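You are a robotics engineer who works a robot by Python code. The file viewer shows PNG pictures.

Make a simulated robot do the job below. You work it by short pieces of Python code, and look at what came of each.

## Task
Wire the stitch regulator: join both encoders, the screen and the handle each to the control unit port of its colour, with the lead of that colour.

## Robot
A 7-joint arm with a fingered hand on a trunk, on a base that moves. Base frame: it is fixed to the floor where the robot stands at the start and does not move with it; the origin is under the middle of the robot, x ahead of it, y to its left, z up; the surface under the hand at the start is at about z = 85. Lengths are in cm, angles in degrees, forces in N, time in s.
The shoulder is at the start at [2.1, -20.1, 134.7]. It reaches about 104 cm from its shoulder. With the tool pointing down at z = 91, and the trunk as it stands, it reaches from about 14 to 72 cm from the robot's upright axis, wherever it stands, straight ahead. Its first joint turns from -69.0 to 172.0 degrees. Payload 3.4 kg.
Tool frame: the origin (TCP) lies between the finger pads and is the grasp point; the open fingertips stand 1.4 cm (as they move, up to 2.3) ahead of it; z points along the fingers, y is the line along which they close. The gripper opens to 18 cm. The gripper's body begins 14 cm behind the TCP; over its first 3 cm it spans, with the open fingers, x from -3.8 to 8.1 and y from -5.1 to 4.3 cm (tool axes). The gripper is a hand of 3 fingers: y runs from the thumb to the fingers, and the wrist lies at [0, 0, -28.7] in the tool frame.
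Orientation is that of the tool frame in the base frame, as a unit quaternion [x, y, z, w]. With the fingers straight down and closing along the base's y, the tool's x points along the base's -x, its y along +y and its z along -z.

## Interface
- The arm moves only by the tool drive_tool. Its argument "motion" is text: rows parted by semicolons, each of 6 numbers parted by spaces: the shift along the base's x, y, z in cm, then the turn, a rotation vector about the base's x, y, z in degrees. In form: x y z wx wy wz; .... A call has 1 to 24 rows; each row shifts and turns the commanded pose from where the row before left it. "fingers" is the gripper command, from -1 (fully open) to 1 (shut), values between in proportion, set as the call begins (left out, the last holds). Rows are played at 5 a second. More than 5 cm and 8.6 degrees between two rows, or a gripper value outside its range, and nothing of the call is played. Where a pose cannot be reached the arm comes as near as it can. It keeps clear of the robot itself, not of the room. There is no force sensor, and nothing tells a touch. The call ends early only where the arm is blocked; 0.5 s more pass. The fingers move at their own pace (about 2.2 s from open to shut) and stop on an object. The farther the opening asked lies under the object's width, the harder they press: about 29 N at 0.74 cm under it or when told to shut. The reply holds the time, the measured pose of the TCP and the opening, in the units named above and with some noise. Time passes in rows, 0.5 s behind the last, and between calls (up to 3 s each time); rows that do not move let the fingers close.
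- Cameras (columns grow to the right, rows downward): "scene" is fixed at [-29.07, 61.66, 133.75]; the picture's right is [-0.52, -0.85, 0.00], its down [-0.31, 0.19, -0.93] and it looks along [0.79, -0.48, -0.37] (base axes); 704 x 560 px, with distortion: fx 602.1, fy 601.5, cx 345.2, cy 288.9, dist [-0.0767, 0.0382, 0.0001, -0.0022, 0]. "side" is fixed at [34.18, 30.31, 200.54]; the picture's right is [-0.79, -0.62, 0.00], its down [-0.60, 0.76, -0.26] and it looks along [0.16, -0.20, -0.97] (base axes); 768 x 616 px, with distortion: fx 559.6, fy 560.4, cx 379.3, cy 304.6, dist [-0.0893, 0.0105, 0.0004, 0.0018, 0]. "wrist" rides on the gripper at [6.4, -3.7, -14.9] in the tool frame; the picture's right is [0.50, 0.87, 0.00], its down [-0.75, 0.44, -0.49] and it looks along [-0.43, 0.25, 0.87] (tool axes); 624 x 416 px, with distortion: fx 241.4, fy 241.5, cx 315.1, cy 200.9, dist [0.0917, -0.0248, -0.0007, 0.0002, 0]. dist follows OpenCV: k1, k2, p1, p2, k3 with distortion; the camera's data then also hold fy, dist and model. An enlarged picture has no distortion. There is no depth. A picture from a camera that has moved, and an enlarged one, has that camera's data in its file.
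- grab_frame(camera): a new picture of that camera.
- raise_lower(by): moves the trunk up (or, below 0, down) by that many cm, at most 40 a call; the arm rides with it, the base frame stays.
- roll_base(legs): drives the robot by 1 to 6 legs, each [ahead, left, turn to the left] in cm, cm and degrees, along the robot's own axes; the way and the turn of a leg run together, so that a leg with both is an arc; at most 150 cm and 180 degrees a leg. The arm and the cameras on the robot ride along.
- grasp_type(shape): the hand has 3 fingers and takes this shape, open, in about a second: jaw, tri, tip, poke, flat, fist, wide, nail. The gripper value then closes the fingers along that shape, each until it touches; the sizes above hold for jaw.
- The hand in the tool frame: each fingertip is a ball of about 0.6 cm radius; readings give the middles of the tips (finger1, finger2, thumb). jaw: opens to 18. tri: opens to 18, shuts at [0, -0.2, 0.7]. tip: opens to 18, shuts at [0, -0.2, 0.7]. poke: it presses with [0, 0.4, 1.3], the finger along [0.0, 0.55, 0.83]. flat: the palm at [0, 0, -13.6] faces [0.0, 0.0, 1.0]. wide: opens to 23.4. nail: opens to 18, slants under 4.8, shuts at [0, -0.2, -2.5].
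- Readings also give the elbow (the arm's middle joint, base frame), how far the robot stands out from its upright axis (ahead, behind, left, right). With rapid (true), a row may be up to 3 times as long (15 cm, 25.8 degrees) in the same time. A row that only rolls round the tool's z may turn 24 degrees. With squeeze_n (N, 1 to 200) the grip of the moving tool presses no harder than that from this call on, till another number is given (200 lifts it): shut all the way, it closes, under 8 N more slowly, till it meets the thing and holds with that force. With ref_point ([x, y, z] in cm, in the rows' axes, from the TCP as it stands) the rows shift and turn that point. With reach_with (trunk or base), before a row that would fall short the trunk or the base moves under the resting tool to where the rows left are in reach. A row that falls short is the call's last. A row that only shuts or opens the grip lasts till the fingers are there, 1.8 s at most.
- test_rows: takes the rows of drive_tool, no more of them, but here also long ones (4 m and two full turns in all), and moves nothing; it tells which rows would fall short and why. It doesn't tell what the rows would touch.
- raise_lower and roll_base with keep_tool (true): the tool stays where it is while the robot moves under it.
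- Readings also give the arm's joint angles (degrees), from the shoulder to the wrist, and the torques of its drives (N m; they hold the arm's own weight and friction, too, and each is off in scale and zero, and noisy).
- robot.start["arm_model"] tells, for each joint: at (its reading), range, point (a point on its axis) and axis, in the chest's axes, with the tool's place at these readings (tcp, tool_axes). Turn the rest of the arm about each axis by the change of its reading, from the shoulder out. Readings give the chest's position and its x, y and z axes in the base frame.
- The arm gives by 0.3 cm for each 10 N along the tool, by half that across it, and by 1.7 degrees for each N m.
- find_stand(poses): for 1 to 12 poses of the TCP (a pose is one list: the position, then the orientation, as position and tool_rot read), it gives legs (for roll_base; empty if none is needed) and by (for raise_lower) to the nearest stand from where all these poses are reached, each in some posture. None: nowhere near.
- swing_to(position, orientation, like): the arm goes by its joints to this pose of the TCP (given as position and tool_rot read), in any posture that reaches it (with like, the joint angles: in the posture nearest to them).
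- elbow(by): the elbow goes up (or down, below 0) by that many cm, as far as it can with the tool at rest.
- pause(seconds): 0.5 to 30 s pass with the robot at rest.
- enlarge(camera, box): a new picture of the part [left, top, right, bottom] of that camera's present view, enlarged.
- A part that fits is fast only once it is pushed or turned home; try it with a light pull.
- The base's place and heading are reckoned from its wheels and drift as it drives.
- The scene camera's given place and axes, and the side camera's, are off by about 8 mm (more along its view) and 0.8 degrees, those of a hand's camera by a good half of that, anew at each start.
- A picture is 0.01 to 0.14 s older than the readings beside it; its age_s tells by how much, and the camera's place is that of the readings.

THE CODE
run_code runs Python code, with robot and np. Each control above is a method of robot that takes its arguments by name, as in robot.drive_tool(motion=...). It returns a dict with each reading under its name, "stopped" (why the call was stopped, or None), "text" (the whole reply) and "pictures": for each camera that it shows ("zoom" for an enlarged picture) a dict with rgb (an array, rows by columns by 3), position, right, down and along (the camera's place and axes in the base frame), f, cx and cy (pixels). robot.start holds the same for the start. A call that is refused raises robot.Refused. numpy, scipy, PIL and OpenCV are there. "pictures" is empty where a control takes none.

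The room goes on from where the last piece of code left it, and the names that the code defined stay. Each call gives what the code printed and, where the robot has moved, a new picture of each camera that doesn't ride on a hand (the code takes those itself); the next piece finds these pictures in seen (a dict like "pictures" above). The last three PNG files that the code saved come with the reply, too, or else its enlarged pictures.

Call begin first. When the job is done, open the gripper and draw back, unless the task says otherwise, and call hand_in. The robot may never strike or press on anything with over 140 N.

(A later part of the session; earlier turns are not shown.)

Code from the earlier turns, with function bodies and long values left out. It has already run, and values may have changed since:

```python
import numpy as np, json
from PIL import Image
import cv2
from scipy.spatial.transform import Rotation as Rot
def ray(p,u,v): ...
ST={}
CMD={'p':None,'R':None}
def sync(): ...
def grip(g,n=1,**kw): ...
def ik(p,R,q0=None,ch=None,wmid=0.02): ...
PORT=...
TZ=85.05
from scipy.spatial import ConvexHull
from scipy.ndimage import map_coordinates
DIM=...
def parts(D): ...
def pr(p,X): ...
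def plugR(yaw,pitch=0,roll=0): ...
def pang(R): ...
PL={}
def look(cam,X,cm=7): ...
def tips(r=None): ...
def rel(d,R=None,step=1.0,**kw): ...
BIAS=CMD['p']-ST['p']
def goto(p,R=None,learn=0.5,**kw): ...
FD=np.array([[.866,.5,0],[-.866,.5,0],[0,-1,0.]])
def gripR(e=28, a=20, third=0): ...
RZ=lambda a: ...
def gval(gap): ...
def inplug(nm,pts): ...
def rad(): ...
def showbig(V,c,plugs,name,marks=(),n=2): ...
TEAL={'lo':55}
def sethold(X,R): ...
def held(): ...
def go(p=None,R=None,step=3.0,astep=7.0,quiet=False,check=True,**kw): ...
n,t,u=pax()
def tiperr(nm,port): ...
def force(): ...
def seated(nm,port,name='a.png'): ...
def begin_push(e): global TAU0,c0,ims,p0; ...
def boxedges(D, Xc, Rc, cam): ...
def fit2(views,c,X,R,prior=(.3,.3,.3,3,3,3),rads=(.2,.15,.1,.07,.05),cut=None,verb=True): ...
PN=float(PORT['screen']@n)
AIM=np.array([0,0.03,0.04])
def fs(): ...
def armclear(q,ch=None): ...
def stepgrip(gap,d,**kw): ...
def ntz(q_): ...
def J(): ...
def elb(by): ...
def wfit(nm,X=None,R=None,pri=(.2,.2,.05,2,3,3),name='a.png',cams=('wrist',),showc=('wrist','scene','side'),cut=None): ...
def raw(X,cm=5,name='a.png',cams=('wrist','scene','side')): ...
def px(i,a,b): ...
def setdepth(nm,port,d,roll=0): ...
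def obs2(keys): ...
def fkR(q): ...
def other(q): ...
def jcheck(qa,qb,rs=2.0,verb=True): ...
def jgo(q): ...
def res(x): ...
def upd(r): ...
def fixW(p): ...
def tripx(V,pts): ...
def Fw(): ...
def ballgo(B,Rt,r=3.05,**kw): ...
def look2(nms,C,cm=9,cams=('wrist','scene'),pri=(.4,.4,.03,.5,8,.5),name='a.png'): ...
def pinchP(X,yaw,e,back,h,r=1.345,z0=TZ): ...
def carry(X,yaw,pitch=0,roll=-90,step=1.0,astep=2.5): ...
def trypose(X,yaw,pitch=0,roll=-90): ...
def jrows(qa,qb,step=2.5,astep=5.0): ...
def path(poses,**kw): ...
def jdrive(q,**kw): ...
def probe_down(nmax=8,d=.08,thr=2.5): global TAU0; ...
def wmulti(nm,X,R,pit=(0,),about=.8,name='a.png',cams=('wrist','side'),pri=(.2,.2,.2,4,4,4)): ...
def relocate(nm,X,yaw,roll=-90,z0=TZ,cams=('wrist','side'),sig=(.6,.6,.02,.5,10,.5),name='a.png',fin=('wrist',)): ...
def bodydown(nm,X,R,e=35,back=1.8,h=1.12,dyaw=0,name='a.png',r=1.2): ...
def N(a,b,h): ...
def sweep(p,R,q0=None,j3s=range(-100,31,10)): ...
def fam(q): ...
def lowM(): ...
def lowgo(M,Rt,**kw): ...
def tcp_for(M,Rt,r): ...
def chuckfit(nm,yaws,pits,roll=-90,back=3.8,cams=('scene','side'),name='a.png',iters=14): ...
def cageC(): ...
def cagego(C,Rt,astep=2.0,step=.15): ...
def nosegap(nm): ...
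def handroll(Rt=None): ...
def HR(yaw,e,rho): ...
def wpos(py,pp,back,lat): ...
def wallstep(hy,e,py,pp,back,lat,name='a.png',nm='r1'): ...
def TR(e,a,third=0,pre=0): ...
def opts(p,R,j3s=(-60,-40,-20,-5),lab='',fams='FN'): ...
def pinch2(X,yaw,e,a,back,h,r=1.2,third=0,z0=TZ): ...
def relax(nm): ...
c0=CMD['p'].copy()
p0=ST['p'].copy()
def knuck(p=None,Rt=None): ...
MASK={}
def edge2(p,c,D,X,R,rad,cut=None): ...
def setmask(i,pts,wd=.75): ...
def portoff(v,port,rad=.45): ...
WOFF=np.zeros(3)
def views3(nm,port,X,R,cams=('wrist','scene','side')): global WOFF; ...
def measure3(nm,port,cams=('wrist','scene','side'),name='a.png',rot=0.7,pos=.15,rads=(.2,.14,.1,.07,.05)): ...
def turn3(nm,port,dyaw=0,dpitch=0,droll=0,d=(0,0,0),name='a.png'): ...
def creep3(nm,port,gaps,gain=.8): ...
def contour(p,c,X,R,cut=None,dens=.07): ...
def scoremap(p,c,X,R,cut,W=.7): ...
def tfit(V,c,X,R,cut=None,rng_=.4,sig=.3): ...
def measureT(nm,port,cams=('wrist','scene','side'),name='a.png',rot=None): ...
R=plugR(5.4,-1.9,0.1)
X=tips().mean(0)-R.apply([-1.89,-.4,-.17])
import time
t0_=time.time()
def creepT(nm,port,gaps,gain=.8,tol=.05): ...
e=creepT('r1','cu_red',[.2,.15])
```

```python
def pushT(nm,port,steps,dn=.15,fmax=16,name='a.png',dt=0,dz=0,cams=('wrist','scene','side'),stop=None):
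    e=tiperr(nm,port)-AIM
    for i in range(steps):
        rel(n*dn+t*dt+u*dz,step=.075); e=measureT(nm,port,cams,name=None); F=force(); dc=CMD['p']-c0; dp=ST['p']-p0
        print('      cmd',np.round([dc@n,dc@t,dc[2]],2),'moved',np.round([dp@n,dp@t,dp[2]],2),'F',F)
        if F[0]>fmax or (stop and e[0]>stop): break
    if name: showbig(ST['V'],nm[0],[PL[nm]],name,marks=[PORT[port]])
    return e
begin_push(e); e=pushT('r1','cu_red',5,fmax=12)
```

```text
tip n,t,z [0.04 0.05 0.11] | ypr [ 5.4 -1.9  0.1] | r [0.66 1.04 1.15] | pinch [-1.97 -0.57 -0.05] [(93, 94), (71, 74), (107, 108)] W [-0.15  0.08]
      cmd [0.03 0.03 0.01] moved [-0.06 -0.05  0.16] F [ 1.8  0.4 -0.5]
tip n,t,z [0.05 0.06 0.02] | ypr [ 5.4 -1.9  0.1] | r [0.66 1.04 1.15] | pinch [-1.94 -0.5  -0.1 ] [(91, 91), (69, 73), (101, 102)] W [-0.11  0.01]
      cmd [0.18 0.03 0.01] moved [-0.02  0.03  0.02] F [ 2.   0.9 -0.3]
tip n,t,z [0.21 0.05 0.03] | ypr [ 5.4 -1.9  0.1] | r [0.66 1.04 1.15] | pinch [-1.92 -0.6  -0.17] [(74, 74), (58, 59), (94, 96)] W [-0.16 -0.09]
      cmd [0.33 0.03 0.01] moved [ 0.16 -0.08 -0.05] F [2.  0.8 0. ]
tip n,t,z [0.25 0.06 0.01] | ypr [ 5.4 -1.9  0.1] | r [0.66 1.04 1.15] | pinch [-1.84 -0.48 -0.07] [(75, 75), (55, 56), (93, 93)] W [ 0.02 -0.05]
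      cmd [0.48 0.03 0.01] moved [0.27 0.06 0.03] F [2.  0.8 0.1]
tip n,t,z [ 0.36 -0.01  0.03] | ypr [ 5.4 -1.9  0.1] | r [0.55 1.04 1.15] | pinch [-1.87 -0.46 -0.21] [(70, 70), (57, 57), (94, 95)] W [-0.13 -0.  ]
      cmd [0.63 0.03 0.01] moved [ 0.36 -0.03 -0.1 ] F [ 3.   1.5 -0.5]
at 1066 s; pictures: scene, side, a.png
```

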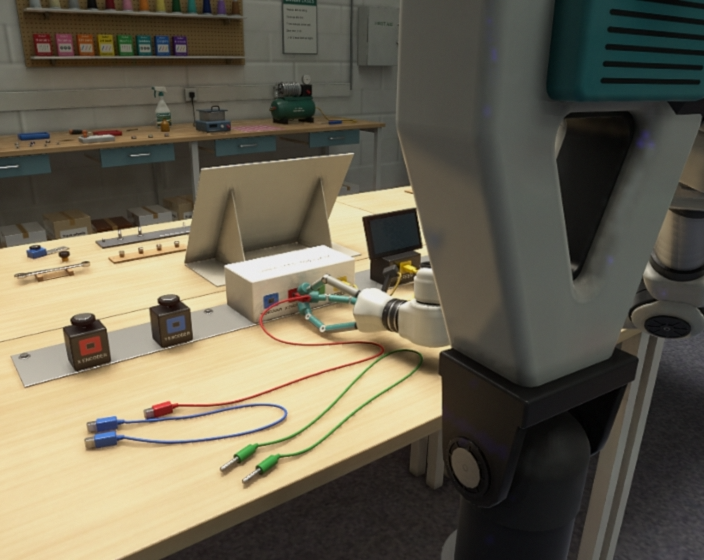

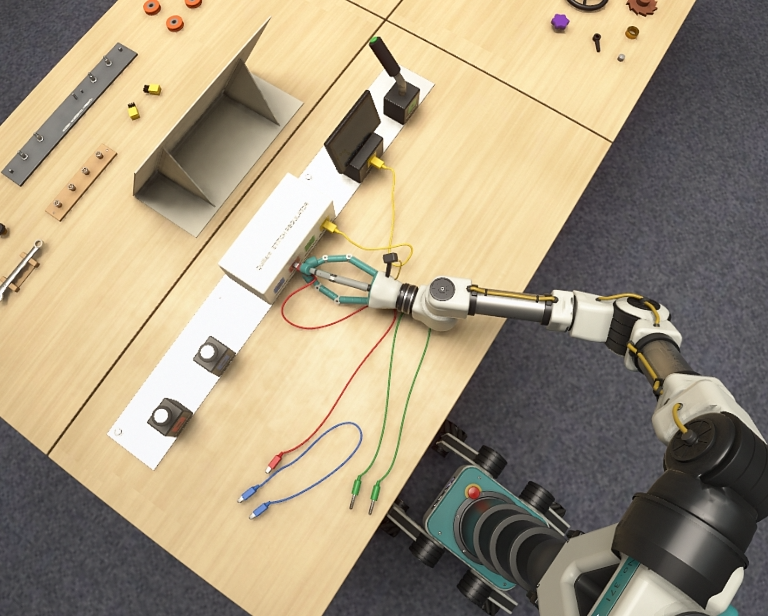

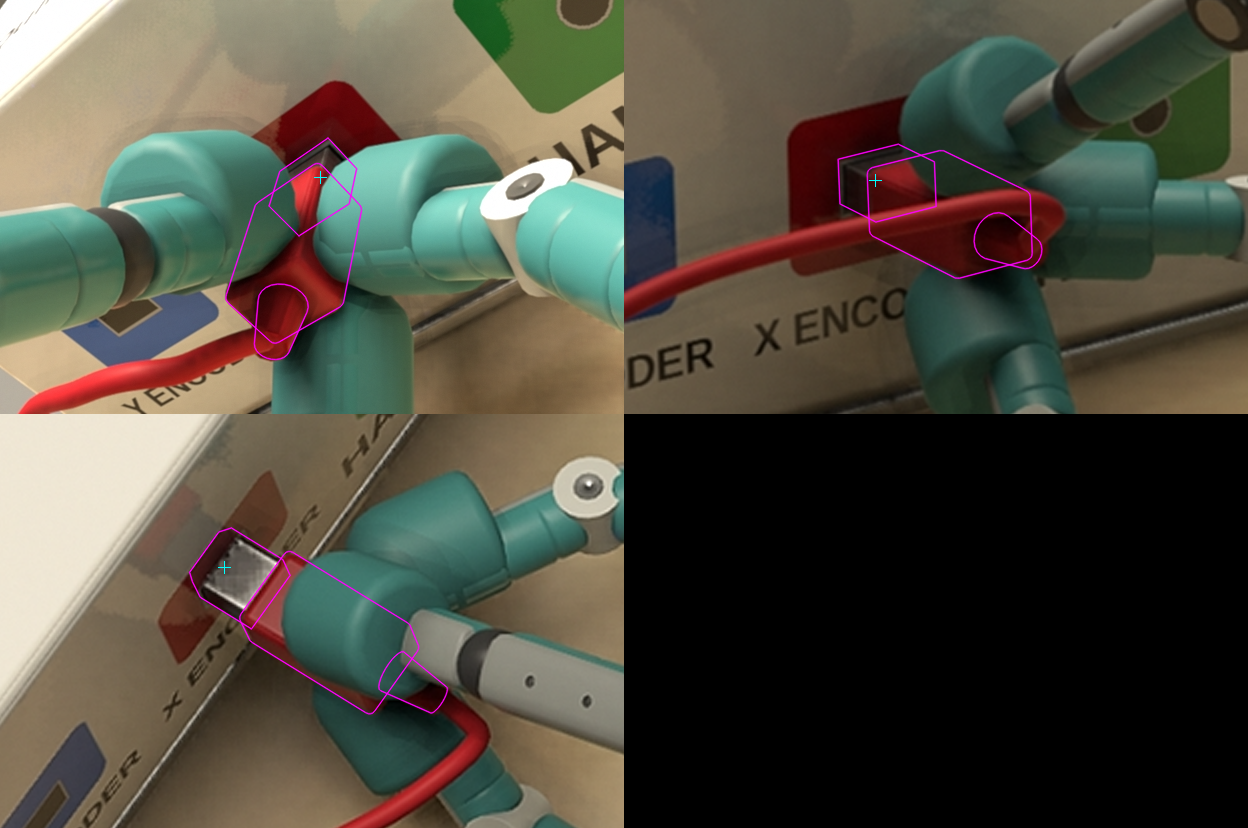

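```python
e=pushT('r1','cu_red',6,fmax=14,stop=1.25); print(fs())
```

```text
tip n,t,z [0.43 0.04 0.04] | ypr [ 5.5 -1.9  0. ] | r [0.55 0.98 1.15] | pinch [-1.88 -0.46 -0.14] [(69, 70), (54, 54), (89, 89)] W [-0.03 -0.09]
      cmd [0.78 0.03 0.01] moved [ 0.46  0.04 -0.04] F [ 7.6  1.9 -1.1]
tip n,t,z [0.63 0.05 0.01] | ypr [ 5.2 -1.9  0. ] | r [0.55 1.03 1.15] | pinch [-1.85 -0.57 -0.13] [(68, 68), (52, 54), (86, 86)] W [-0.24  0.03]
      cmd [0.93 0.03 0.01] moved [ 0.65 -0.06 -0.04] F [ 5.9  2.  -0.7]
tip n,t,z [0.64 0.06 0.05] | ypr [ 5.2 -1.9  0. ] | r [0.55 1.03 1.15] | pinch [-1.85 -0.59 -0.18] [(71, 71), (53, 54), (85, 86)] W [-0.23  0.04]
      cmd [1.08 0.03 0.01] moved [ 0.66 -0.08 -0.05] F [ 7.   2.3 -1.1]
tip n,t,z [ 0.7   0.06 -0.01] | ypr [ 5.2 -1.9  0. ] | r [0.55 1.03 1.15] | pinch [-1.77 -0.52 -0.23] [(73, 75), (53, 55), (82, 82)] W [-0.17 -0.02]
      cmd [1.23 0.03 0.01] moved [ 0.8  -0.   -0.16] F [5.7 1.1 0.5]
tip n,t,z [0.78 0.04 0.  ] | ypr [ 5.4 -2.  -0. ] | r [0.55 1.01 1.15] | pinch [-1.92 -0.43 -0.05] [(69, 72), (53, 54), (82, 84)] W [-0.35  0.1 ]
      cmd [1.38 0.03 0.01] moved [0.75 0.06 0.03] F [10.6  1.8 -0.8]
tip n,t,z [0.82 0.04 0.  ] | ypr [ 5.4 -2.  -0. ] | r [0.55 1.01 1.15] | pinch [-1.82 -0.53 -0.2 ] [(73, 73), (53, 54), (77, 79)] W [-0.35  0.11]
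      cmd [1.53 0.03 0.01] moved [ 0.9  -0.03 -0.12] F [12.3  3.  -2. ]
r [0.55 0.97 1.15] s [-0.04 -0.28  0.03] z [0.54 0.6  0.75] gap 1.07
at 1069 s; pictures: scene, side, a.png
```

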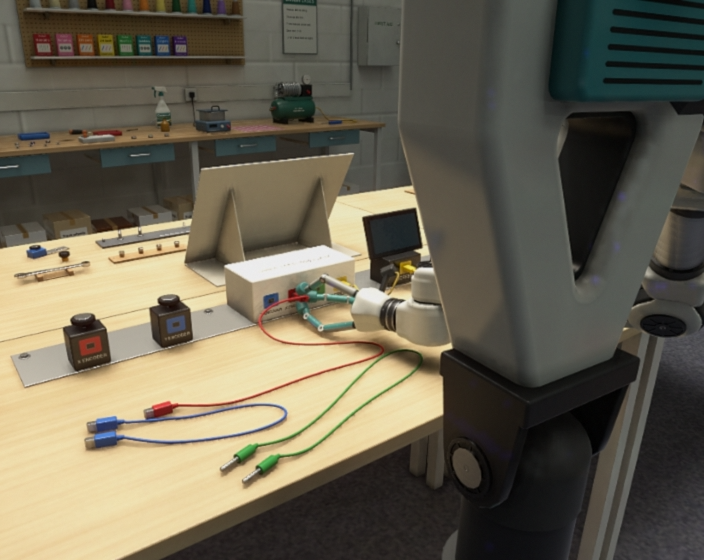

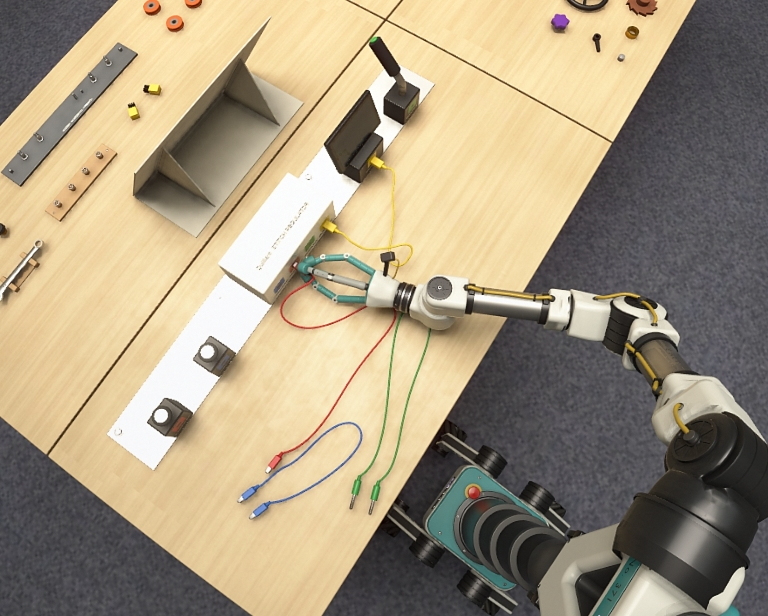

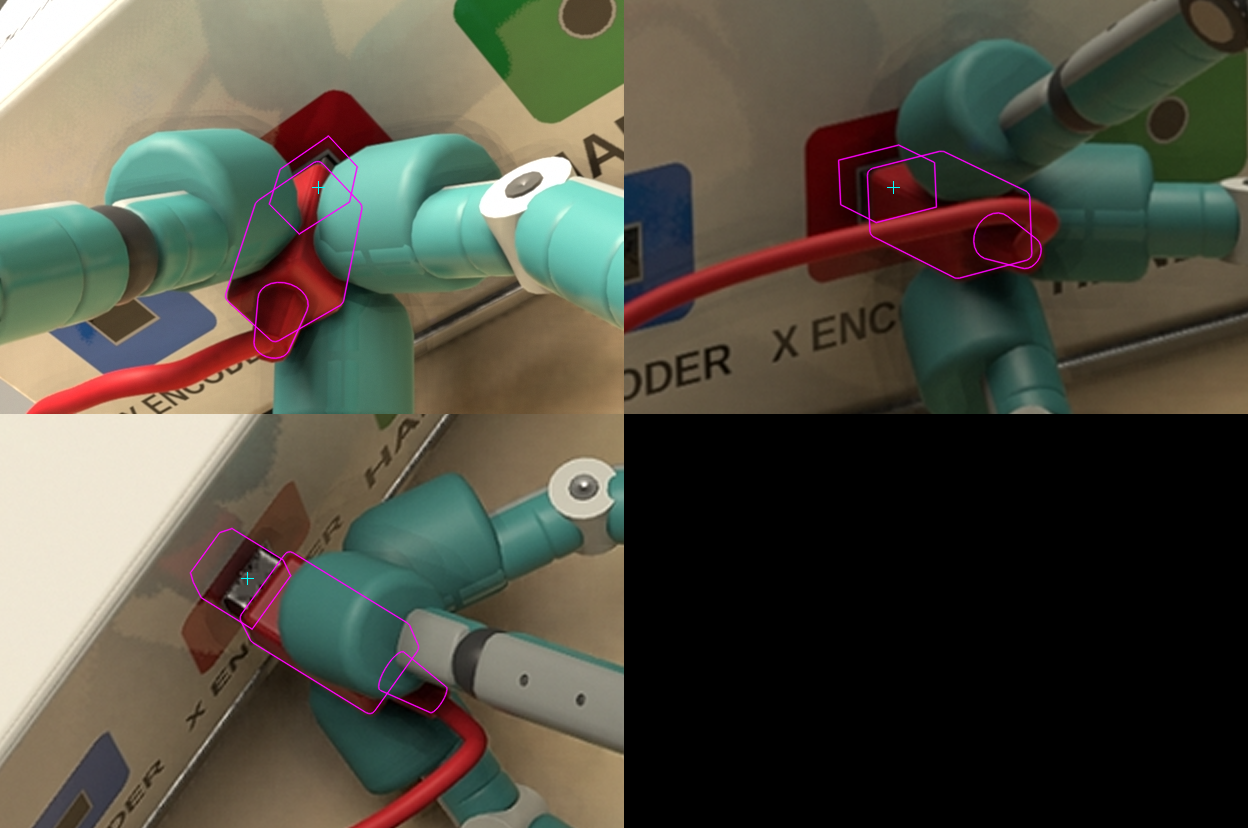

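```python
e=pushT('r1','cu_red',6,fmax=21,stop=1.26,dt=-.015); print(fs())
```

```text
at [69.017  9.975 89.572] err [-0.638  0.018 -0.099] [-0.153  0.082  0.408] gap 1.11
tip n,t,z [0.82 0.04 0.01] | ypr [ 5.4 -2.  -0. ] | r [0.55 1.01 1.15] | pinch [-1.79 -0.53 -0.2 ] [(74, 75), (52, 52), (78, 80)] W [-0.19 -0.06]
      cmd [1.68 0.01 0.01] moved [ 0.92 -0.03 -0.11] F [11.8  2.8 -0.2]
at [69.177 10.035 89.432] err [-0.628  0.08  -0.239] [-0.001 -0.101  0.556] gap 1.12
tip n,t,z [ 0.85  0.1  -0.02] | ypr [ 5.5 -1.8  0.1] | r [0.55 1.01 1.15] | pinch [-1.67 -0.54 -0.3 ] [(71, 72), (53, 54), (75, 76)] W [-0.06 -0.14]
      cmd [ 1.83 -0.    0.01] moved [ 1.08  0.01 -0.25] F [13.5  3.3 -0.2]
tip n,t,z [ 1.21  0.04 -0.07] | ypr [ 5.4 -1.9  0.1] | r [0.5  1.01 1.09] | pinch [-1.86 -0.49 -0.17] [(74, 74), (53, 55), (74, 74)] W [-0.02 -0.09]
      cmd [ 1.98 -0.02  0.01] moved [ 1.33  0.01 -0.15] F [14.9  3.6 -1.8]
tip n,t,z [ 1.3   0.01 -0.14] | ypr [ 5.5 -2.   0.1] | r [0.56 1.01 1.09] | pinch [-1.77 -0.44 -0.15] [(55, 55), (37, 40), (54, 59)] W [-0.15 -0.04]
      cmd [ 2.13 -0.03  0.01] moved [ 1.47  0.03 -0.16] F [13.4  2.6 -0.3]
r [0.55 0.97 1.09] s [ 0.06 -0.28  0.  ] z [0.6  0.6  0.57] gap 1.22
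at 1072 s; pictures: scene, side, a.png
```

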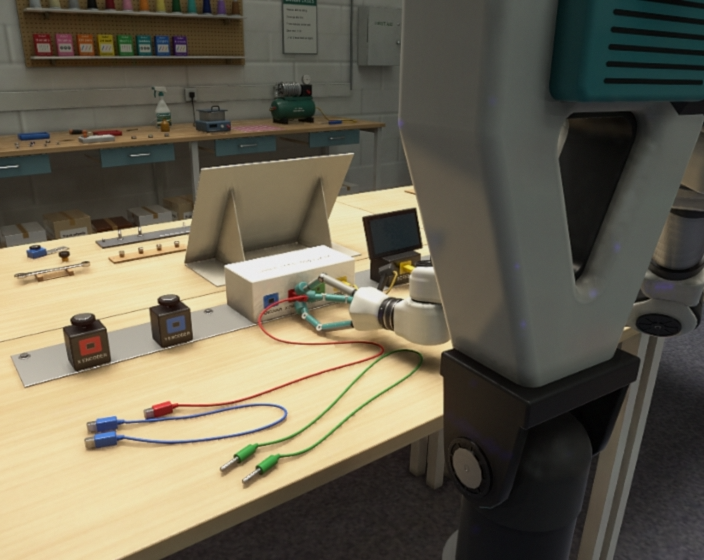

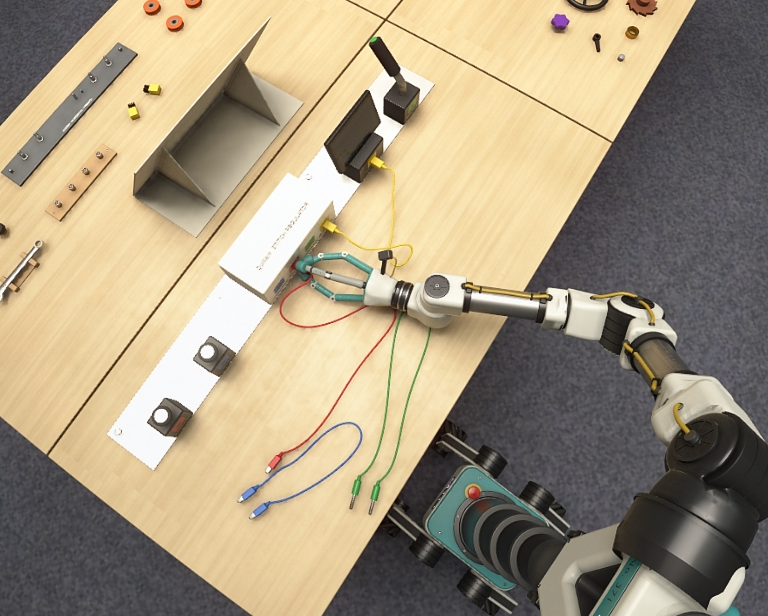

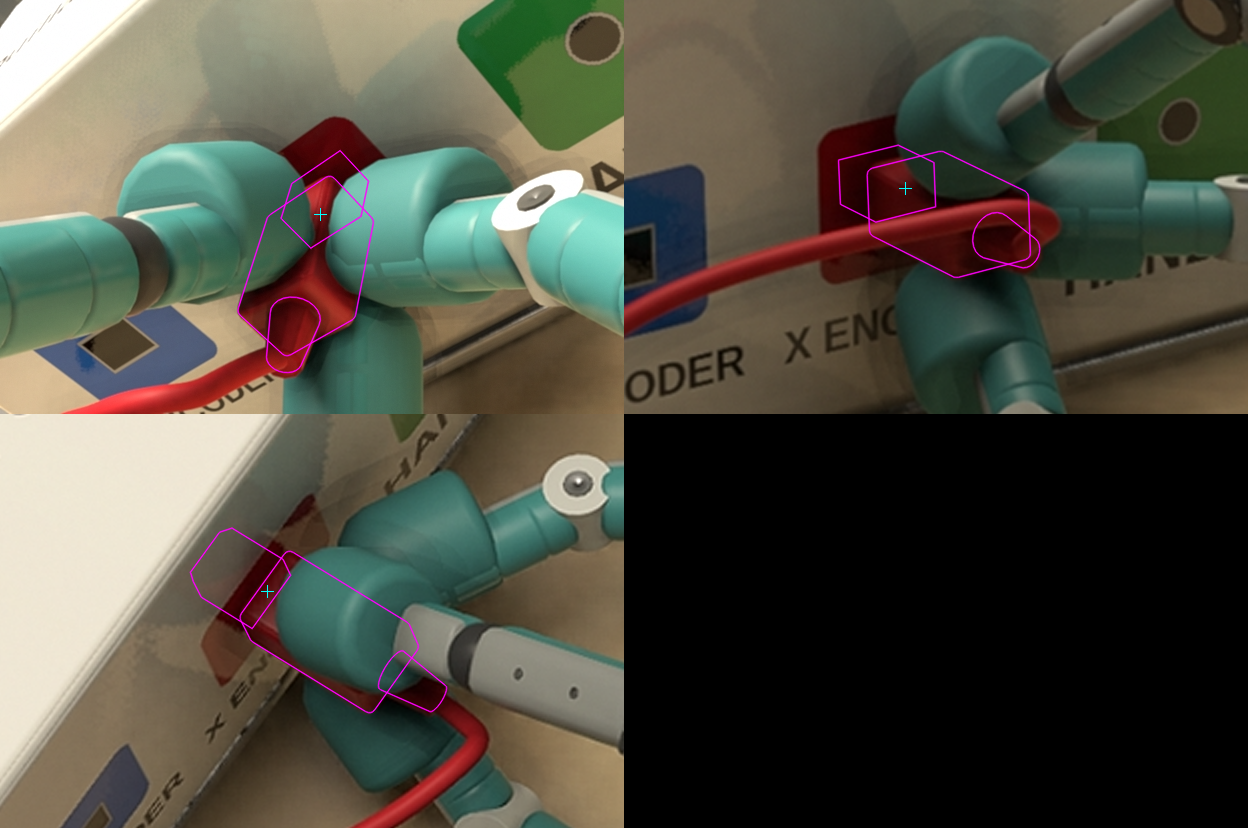

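```python
e=pushT('r1','cu_red',1,dn=.14,fmax=21,name=None)
lag=(CMD['p']-c0)@n-(ST['p']-p0)@n; print('lag',lag)
rel(-n*.7,step=.1); e=measureT('r1','cu_red',name=None); print(force())
rel(-n*.3,step=.1); e=measureT('r1','cu_red'); print(force(),'cmd',(CMD['p']-c0)@n,'moved',(ST['p']-p0)@n)
```

```text
at [69.597 10.085 89.522] err [-0.649  0.122 -0.149] [0.015 0.067 0.479] gap 1.21
tip n,t,z [ 1.3   0.03 -0.14] | ypr [ 5.5 -2.   0.1] | r [0.56 1.01 1.09] | pinch [-1.74 -0.46 -0.15] [(57, 58), (40, 42), (56, 59)] W [-0.14 -0.05]
      cmd [ 2.27 -0.03  0.01] moved [ 1.5   0.03 -0.16] F [18.4  3.7 -1.9]
lag 0.7639627851066442
tip n,t,z [ 1.29  0.   -0.1 ] | ypr [ 5.3 -1.9  0.2] | r [0.56 1.11 1.09] | pinch [-1.77 -0.55 -0.23] [(71, 71), (52, 54), (62, 66)] W [-0.15  0.05]
[1.8 1.7 2.7]
tip n,t,z [ 1.32 -0.02 -0.06] | ypr [ 5.2 -1.8  0.2] | r [0.5  1.11 1.06] | pinch [-1.95 -0.48 -0.22] [(68, 69), (53, 54), (68, 77)] W [-0.13  0.03]
[-2.2  2.   1.1] cmd 1.2664292377804764 moved 1.2464453187310798
at 1076 s; pictures: scene, side, a.png
```

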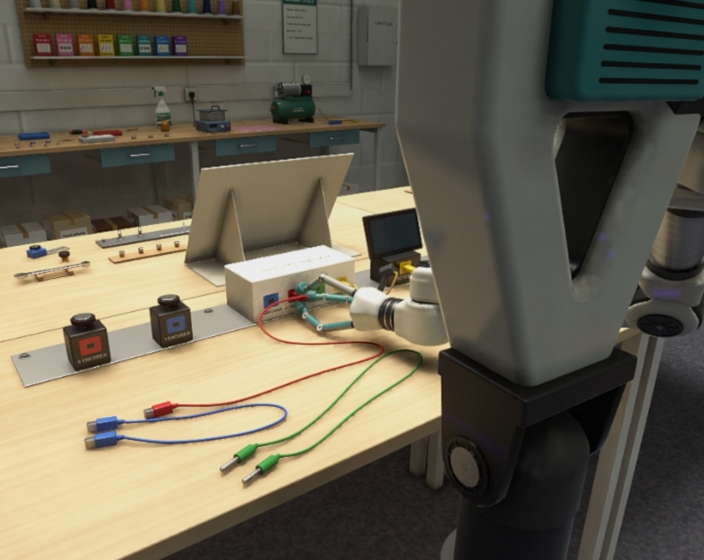

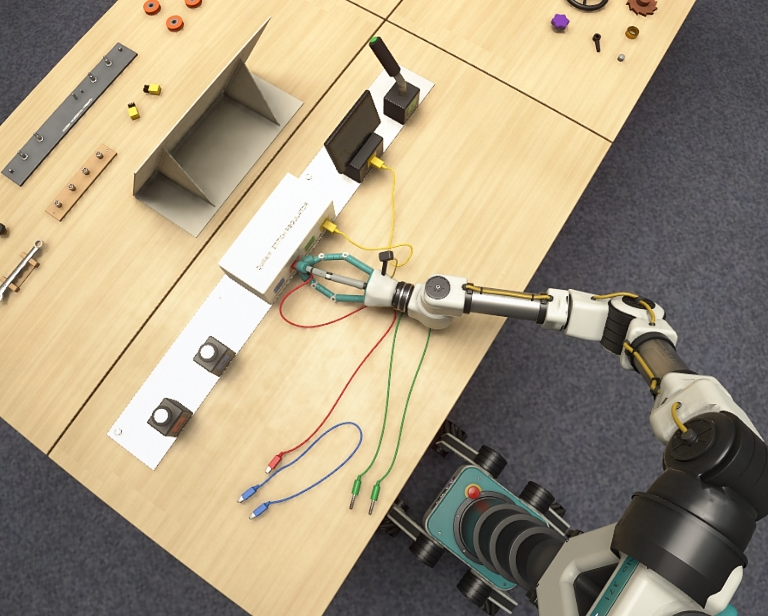

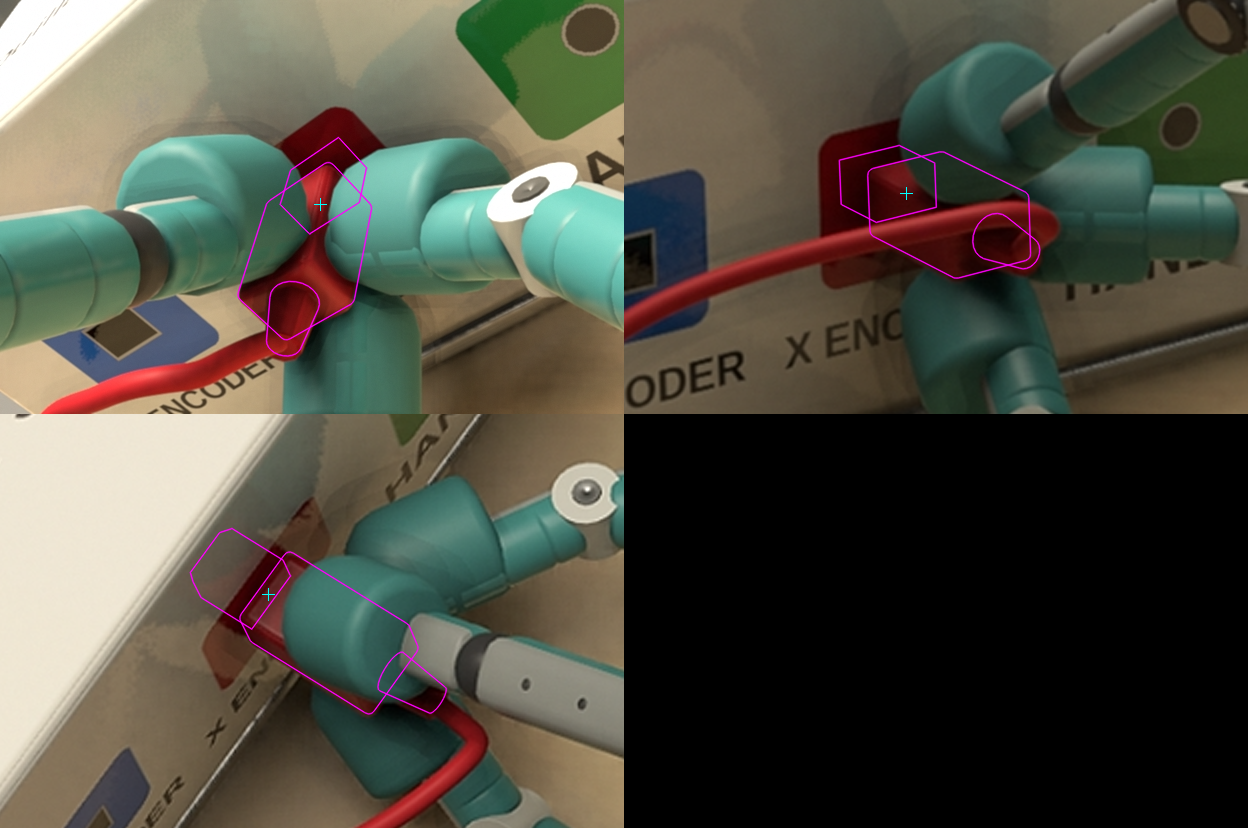

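```python
rel(n*.12,step=.1)
stepgrip(2.2,u*.15-n*.2,squeeze_n=10); zt=ST['R'].apply([0,0,1])
rel(-zt*2.5,step=.3); rel(-zt*4+u*1.0,step=.6); print(knuck(),ntz(ST['p']))
seated('r1','cu_red')
```

```text
r [1.61 1.74 1.68] s [ 0.01 -0.14 -0.02] z [0.76 0.73 0.72] gap 2.29 [ 2.9  1.5 -1.1]
    balls n,t,z [[-1.75, 2.6, -5.14], [-2.53, 5.1, -6.23], [-2.11, 4.73, -3.26]]
[ 5.44  1.79 12.6 ] [-9.09  2.47 -2.7 ]
at 1082 s; pictures: scene, side, a.png
```

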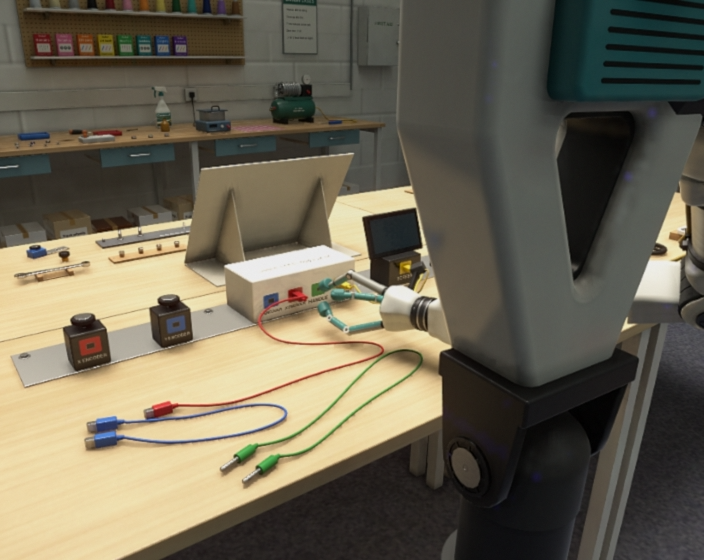

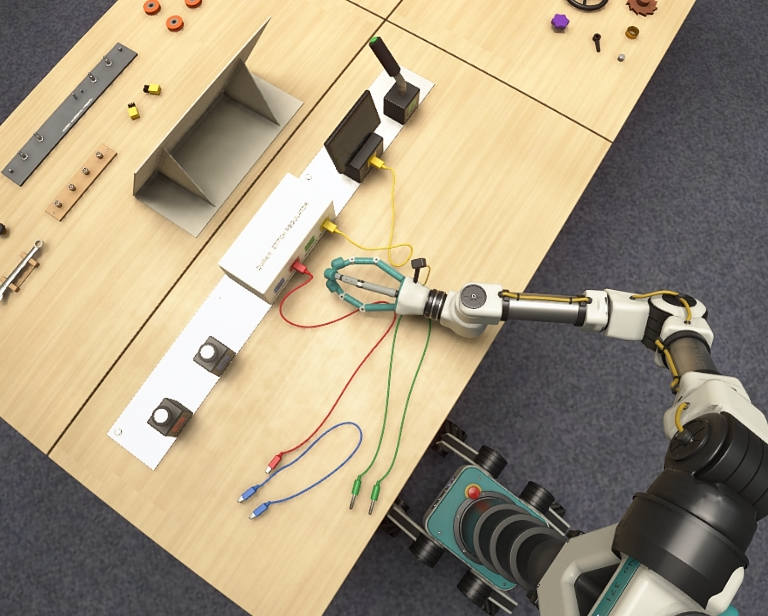

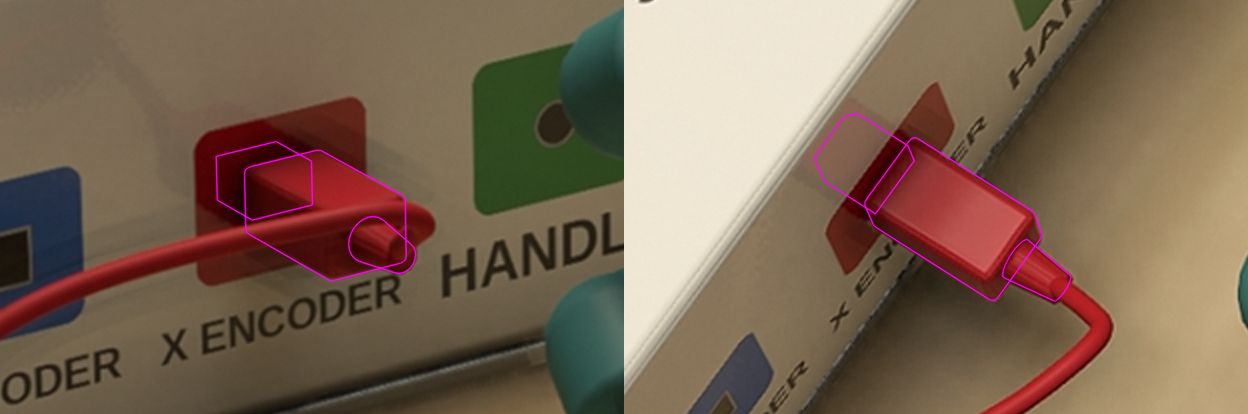

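```python
MASK.clear()
X,R=PL['r2']; print(X,pang(R))
V=[look(k_,np.array([47.5,47,85.5]),20) for k_ in ('side','scene')]
Image.fromarray(cv2.resize(V[0]['rgb'],None,fx=1.5,fy=1.5,interpolation=cv2.INTER_CUBIC)).save('a.png'); Image.fromarray(cv2.resize(V[1]['rgb'],None,fx=1.5,fy=1.5,interpolation=cv2.INTER_CUBIC)).save('b.png')
P,Rt=pinch2(X,92,25,15,2.1,1.1); opts(P,Rt,j3s=(-80,-60,-45,-30),lab='pick r2')
for k_ in ('encX','encY','cu_blue'):
    opts(PORT[k_]-n*3.9-t*.6,HR(19,9,-19),j3s=(-100,-80,-60,-45,-30,-15),lab=k_)
print(J().round())
```

```text
[49.277 46.071 85.811] [ 91.63   -0.364 -91.992]
-- pick r2
   [ 42  33 -80 100  77 -18  28] m44 c8.3 [ 23. -10. 110.]
   [ 40  31 -80  80 -51  21 151] m21 c3.3 [ 22.  -9. 109.]
   [ 28  28 -60 100  74 -32  20] m44 c8.3 [ 18.  -8. 105.]
   [ 29  27 -60  78 -74  33 161] m11 c3.4 [ 18.  -7. 105.]
   [ 19  21 -45 100  69 -45  14] m44 c8.2 [ 14.  -3. 101.]
   [ 21  21 -45  78 -87  42 164] m8 c3.4 [ 15.  -3. 102.]
   [ 11  10 -30 100  63 -59   7] m33 c8.3 [10.  3. 98.]
   [ 15  13 -30  78 -99  53 163] m9 c3.4 [12.  1. 99.]
-- encX
   [  55    2 -100   76  148   62   86] m16 c4.2 [ 31.  10. 113.]
   [ 42   4 -80  78 138  52  72] m26 c4.7 [ 26.   8. 107.]
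   [ 28   1 -60  79 131  40  57] m24 c4.2 [ 19.  10. 102.]
   [ 19  -4 -45  79 129  30  44] m19 c3.6 [ 14.  13. 100.]
   [ 11 -12 -30  79 132  18  25] m11 c3.2 [10. 18. 99.]
   [  7 -20 -15  74 160   5 -16] m3 c4.3 [  7.  22. 100.]
-- encY
   [  56   22 -100   91  144   58   89] m20 c4.0 [ 30.  -3. 114.]
   [ 42  24 -80  92 140  48  75] m24 c4.6 [ 25.  -5. 109.]
   [ 28  21 -60  92 139  37  60] m25 c4.3 [ 19.  -3. 104.]
   [ 19  16 -45  91 142  28  44] m22 c3.7 [ 14.  -0. 100.]
   [ 12   8 -30  89 155  17  19] m9 c3.2 [10.  4. 98.]
   [  1 -18 -15  84   0  -9 143] m5 c3.6 [ 3. 21. 99.]
-- cu_blue
   [  56   44 -100   97  132   46  102] m32 c3.5 [ 24. -16. 118.]
   [ 43  45 -80  97 132  37  92] m32 c3.9 [ 20. -17. 114.]
   [ 29  42 -60  96 135  27  78] m29 c4.5 [ 16. -16. 110.]
   [ 21  38 -45  95 142  19  63] m22 c4.5 [ 13. -14. 107.]
   [ 14  32 -30  90 168   9  29] m-4 c3.3 [ 10. -11. 104.]
   [  13   30  -30   79 -132   -3  -34] m32 c3.0 [ 10. -10. 103.]
[  7.  45. -32. 104. 136.  13.  67.]
at 1082 s; pictures: a.png, b.png
```

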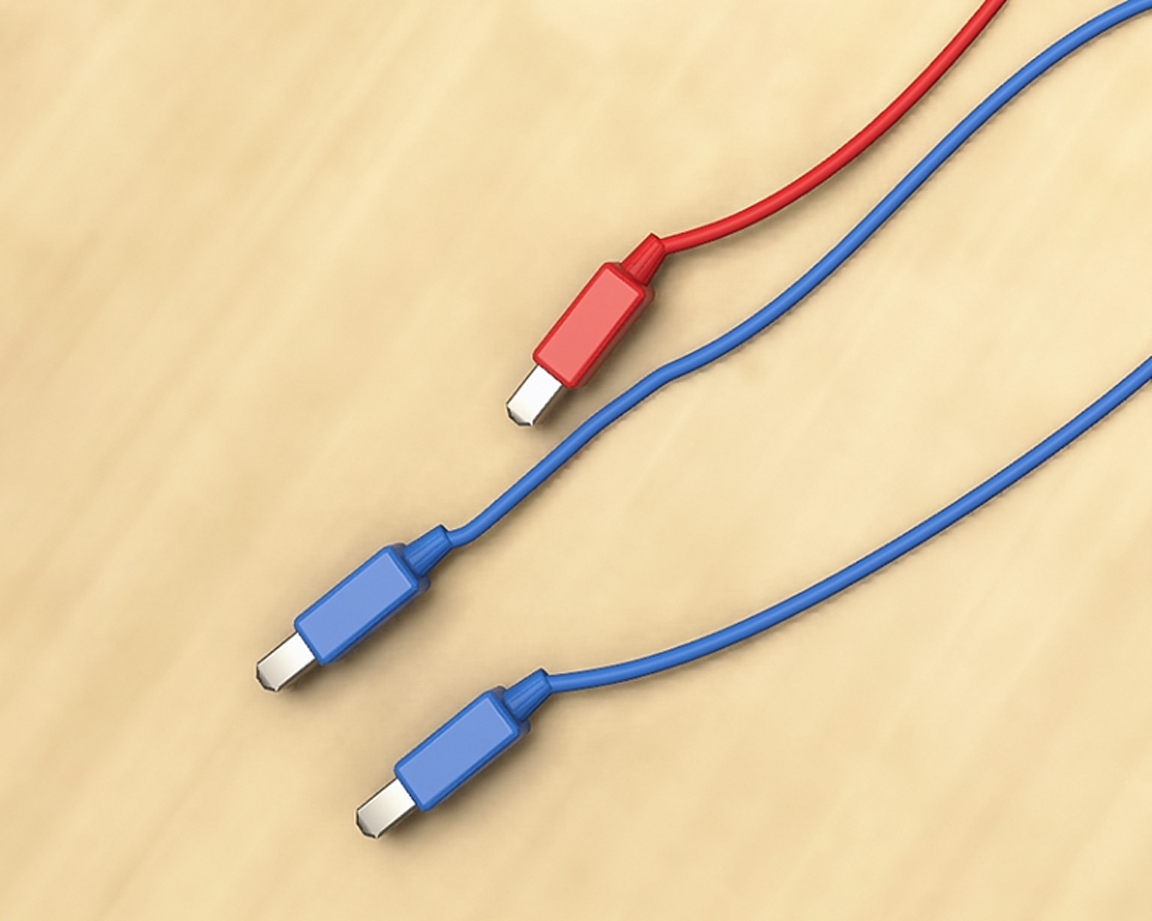

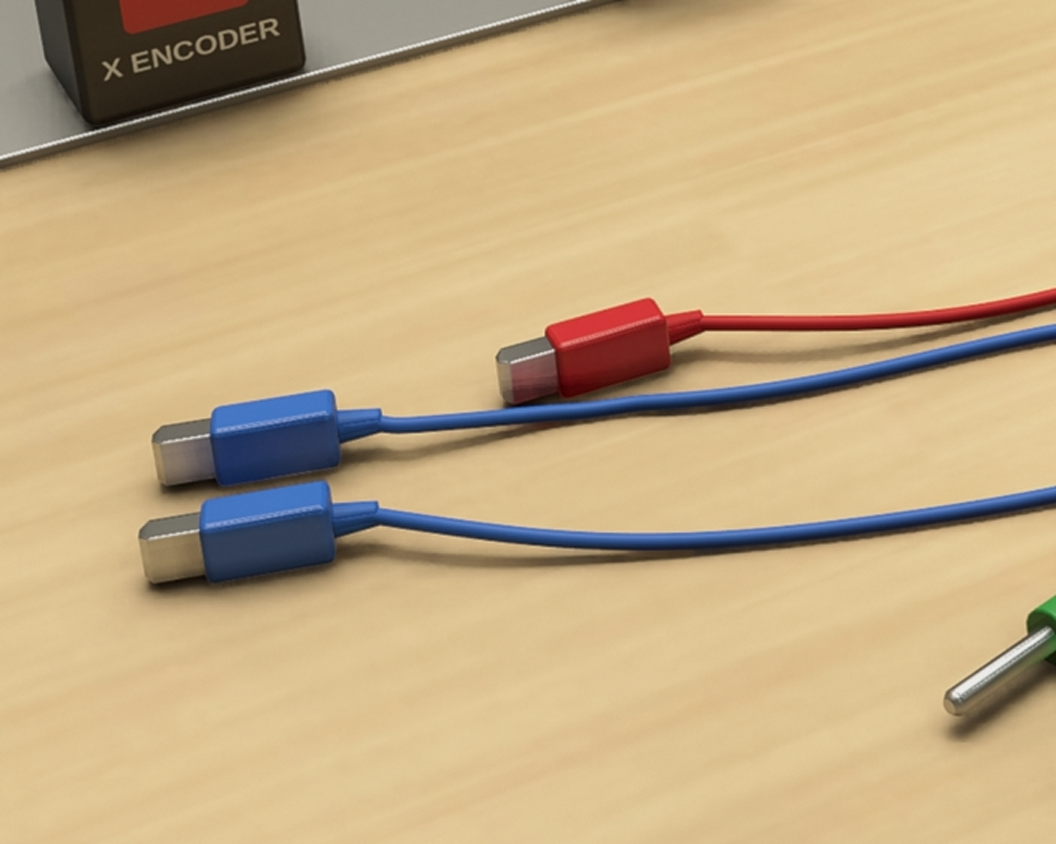

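```python
def onz(v,x,y,z,s=1.5):
    o,d=ray(v,(x+.5)/s-.5,(y+.5)/s-.5); return o+d*(TZ+z-o[2])/d[2]
for nm_,pts,z in (('blue1',[(520,492),(600,420),(665,378),(720,345),(770,312),(850,238),(950,140)],.25),('red',[(660,245),(700,235),(760,212),(850,153)],.7),('blue2',[(560,683),(700,648),(850,577),(1000,480)],.3)):
    print(nm_,[onz(V[0],x,y,z)[:2].round(2).tolist() for x,y in pts])
for m in ('r2','b1','b2','g1','g2'):
    X,R=PL[m]; X,R=wfit(m,X,R,pri=(.3,.3,.03,1,4,1) if m[0]!='g' else (.3,.3,.03,1,1,4),cams=('scene','side'),name=None); print('   ',m,X.round(2))
Rs=RZ(72)*gripR(66,0,2)*RZ(-60); k=1
opts(np.array([48,42,86.])-Rs.apply(FD[1]*3.05+[0,0,.72]),Rs,j3s=(-80,-60,-45),lab='sweep')
for q in ([20,25,-45,106,100,5,70],[25,22,-55,110,75,-35,60]): jcheck(J(),q)
```

```text
blue1 [[48.14, 48.58], [47.73, 46.24], [47.16, 44.6], [46.63, 43.25], [46.2, 41.96], [45.81, 39.54], [45.4, 36.38]]
red [[49.14, 42.36], [48.56, 41.61], [47.79, 40.35], [47.01, 38.03]]
blue2 [[44.66, 51.15], [42.64, 48.6], [40.94, 45.3], [39.58, 41.52]]
front [-19.41  41.55   0.74] ypr [ 88.8  -1.6 -94.4] n [143, 96] | balls [[-39.28, -3.33, -15.99], [-36.52, -2.25, -15.0], [-37.09, -5.15, -15.56]] h [6.38 5.15 8.09]
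    r2 [49.28 46.02 85.79]
front [-18.35  49.39   0.81] ypr [76.3 -0.8 87.1] n [165, 98] | balls [[-42.66, 3.68, 25.51], [-40.18, 2.56, 23.97], [-40.62, 5.47, 24.56]] h [6.38 5.15 8.09]
    b1 [49.66 53.93 85.86]
front [-22.12  50.66   0.81] ypr [76.3 -0.6 87.7] n [166, 109] | balls [[-42.61, 3.94, 29.48], [-40.13, 2.8, 27.95], [-40.56, 5.72, 28.51]] h [6.38 5.15 8.09]
    b2 [45.8  54.86 85.86]
front [-36.43  36.62   0.64] ypr [112.2  -1.   98. ] n [107, 135] | balls [[-42.58, 7.26, 15.68], [-39.7, 6.12, 16.1], [-40.33, 9.04, 15.81]] h [6.38 5.15 8.09]
    g1 [32.76 39.63 85.69]
front [-40.15  35.43   0.63] ypr [112.2  -0.9  98.2] n [109, 141] | balls [[-42.53, 7.93, 19.54], [-39.65, 6.79, 19.95], [-40.28, 9.71, 19.65]] h [6.38 5.15 8.09]
    g2 [29.16 38.12 85.68]
-- sweep
   [  61   17  -80   82 -114   63  -69] m40 c24.3 [ 33.  -0. 117.]
   [ 53  17 -80 102  51 -71 129] m40 c24.3 [ 30.  -0. 113.]
   [  47   14  -60   84 -127   76  -77] m37 c24.1 [ 28.   2. 110.]
   [ 36   9 -60 100  40 -85 115] m30 c24.4 [ 24.   5. 105.]
   [  37    8  -45   85 -138   84  -85] m26 c23.7 [ 24.   5. 106.]
   [ 26  -2 -45  98  27 -94 102] m21 c24.1 [ 18.  12. 102.]
to [ 62.  38. 107.] [ 43.7 -13. ] dev 1.7 sink 0.0 hand clear 2.0 arm clear 5.8 nmax 65.5
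to [44. 52. 99.] [83.3 12.2] dev 4.6 sink 0.0 hand clear 2.0 arm clear 5.8 nmax 63.3
at 1082 s; pictures: 3294_zoom.png, 3295_zoom.png, 3296_zoom.png
```

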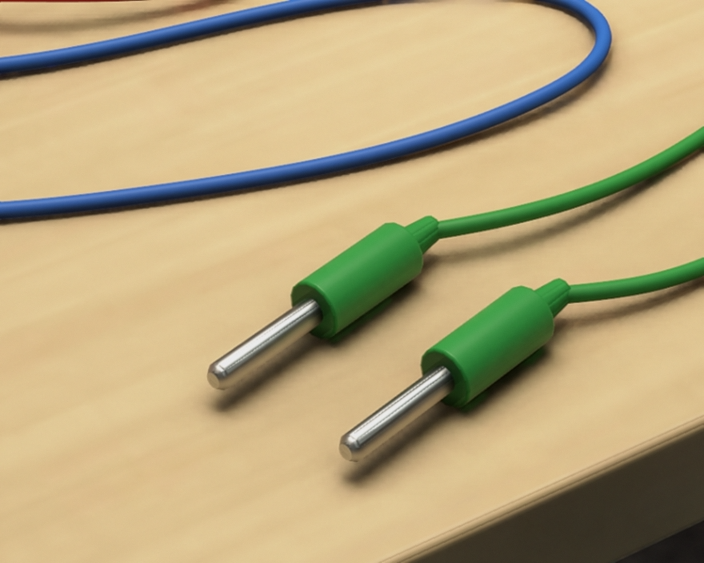

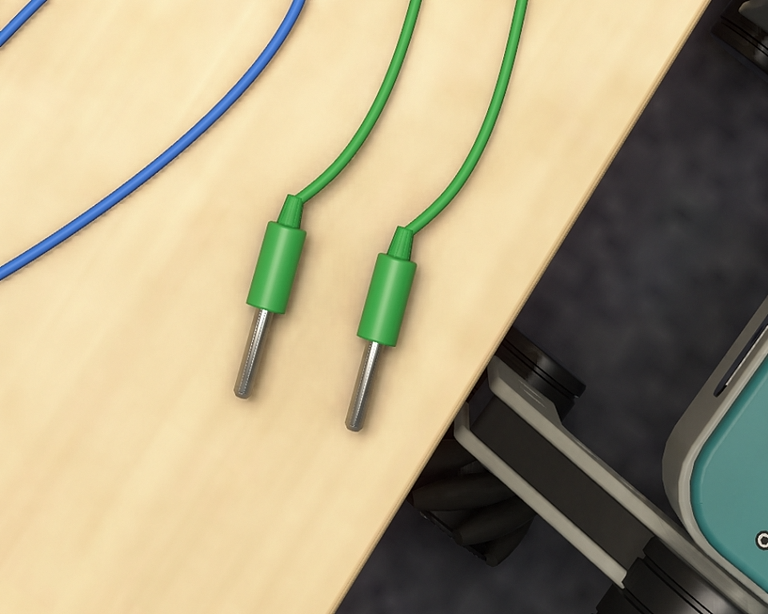

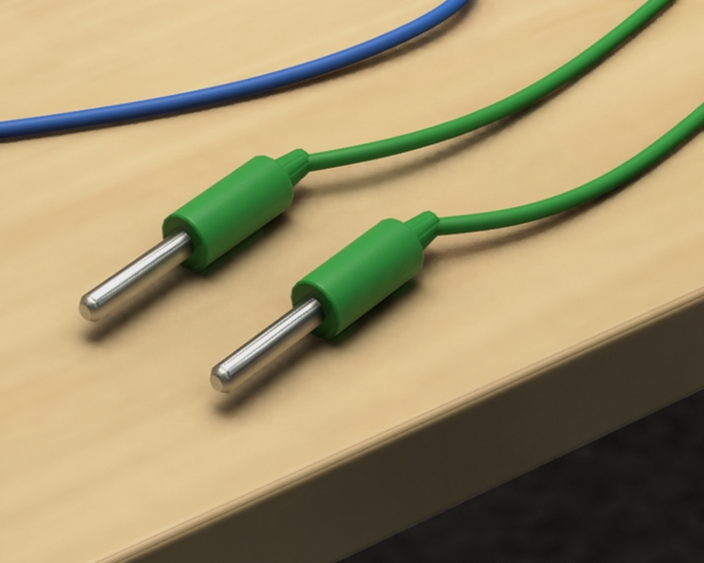

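```python
sync(); BIAS[:]=0
goto(ST['p']+u*12-n*2,step=2)
grip(gval(4.9),3,squeeze_n=10)
B=np.array([47.8,42.95,TZ+.85]); Ps=B-Rs.apply(FD[1]*3.05+[0,0,.72])
q,err=ik(Ps+u*10,Rs,[36,9,-60,100,40,-85,115]); print(q.round(),err); d=jcheck(J(),q,rs=3.05)
if d[2]>5 and d[3]>5 and d[0]<19: r=jgo(q); print(J().round(),ST['p'])
ballgo(B+u*3,Rs,step=1.5); print(J().round(),fs(),(tips()[:,2]-TZ).round(2))
raw(np.array([47.8,42.9,TZ+.5]),9)
```

```text
gap 4.95 tips [[2.67, 1.68, 0.73], [-2.5, 1.51, 0.65], [0.02, -3.09, 0.75]] pos [np.float64(60.867301882925666), np.float64(7.754973731497914), np.float64(103.51218419034484)]
[ 59.  16. -75. 109.  57. -81. 133.] 0.003937214123998066
to [49. 45. 98.] [72. 66.] dev 10.1 sink 0.4 hand clear 9.6 arm clear 17.5 nmax 61.7
swing [np.float64(48.63730188292567), np.float64(45.384973731497915), np.float64(97.87218419034484)] [57.3, 15.1, -73.1, 108.7, 56.1, -82.2, 132.5] None
[ 57.  15. -73. 109.  56. -82. 132.] [48.637 45.385 97.872]
[ 53.  15. -77. 105.  51. -76. 130.] r [3.15 2.92 3.09] s [ 0.12 -0.06  0.02] z [0.73 0.65 0.75] gap 4.97 [5.71 3.99 5.72]
at 1090 s; pictures: scene, side, a.png
```

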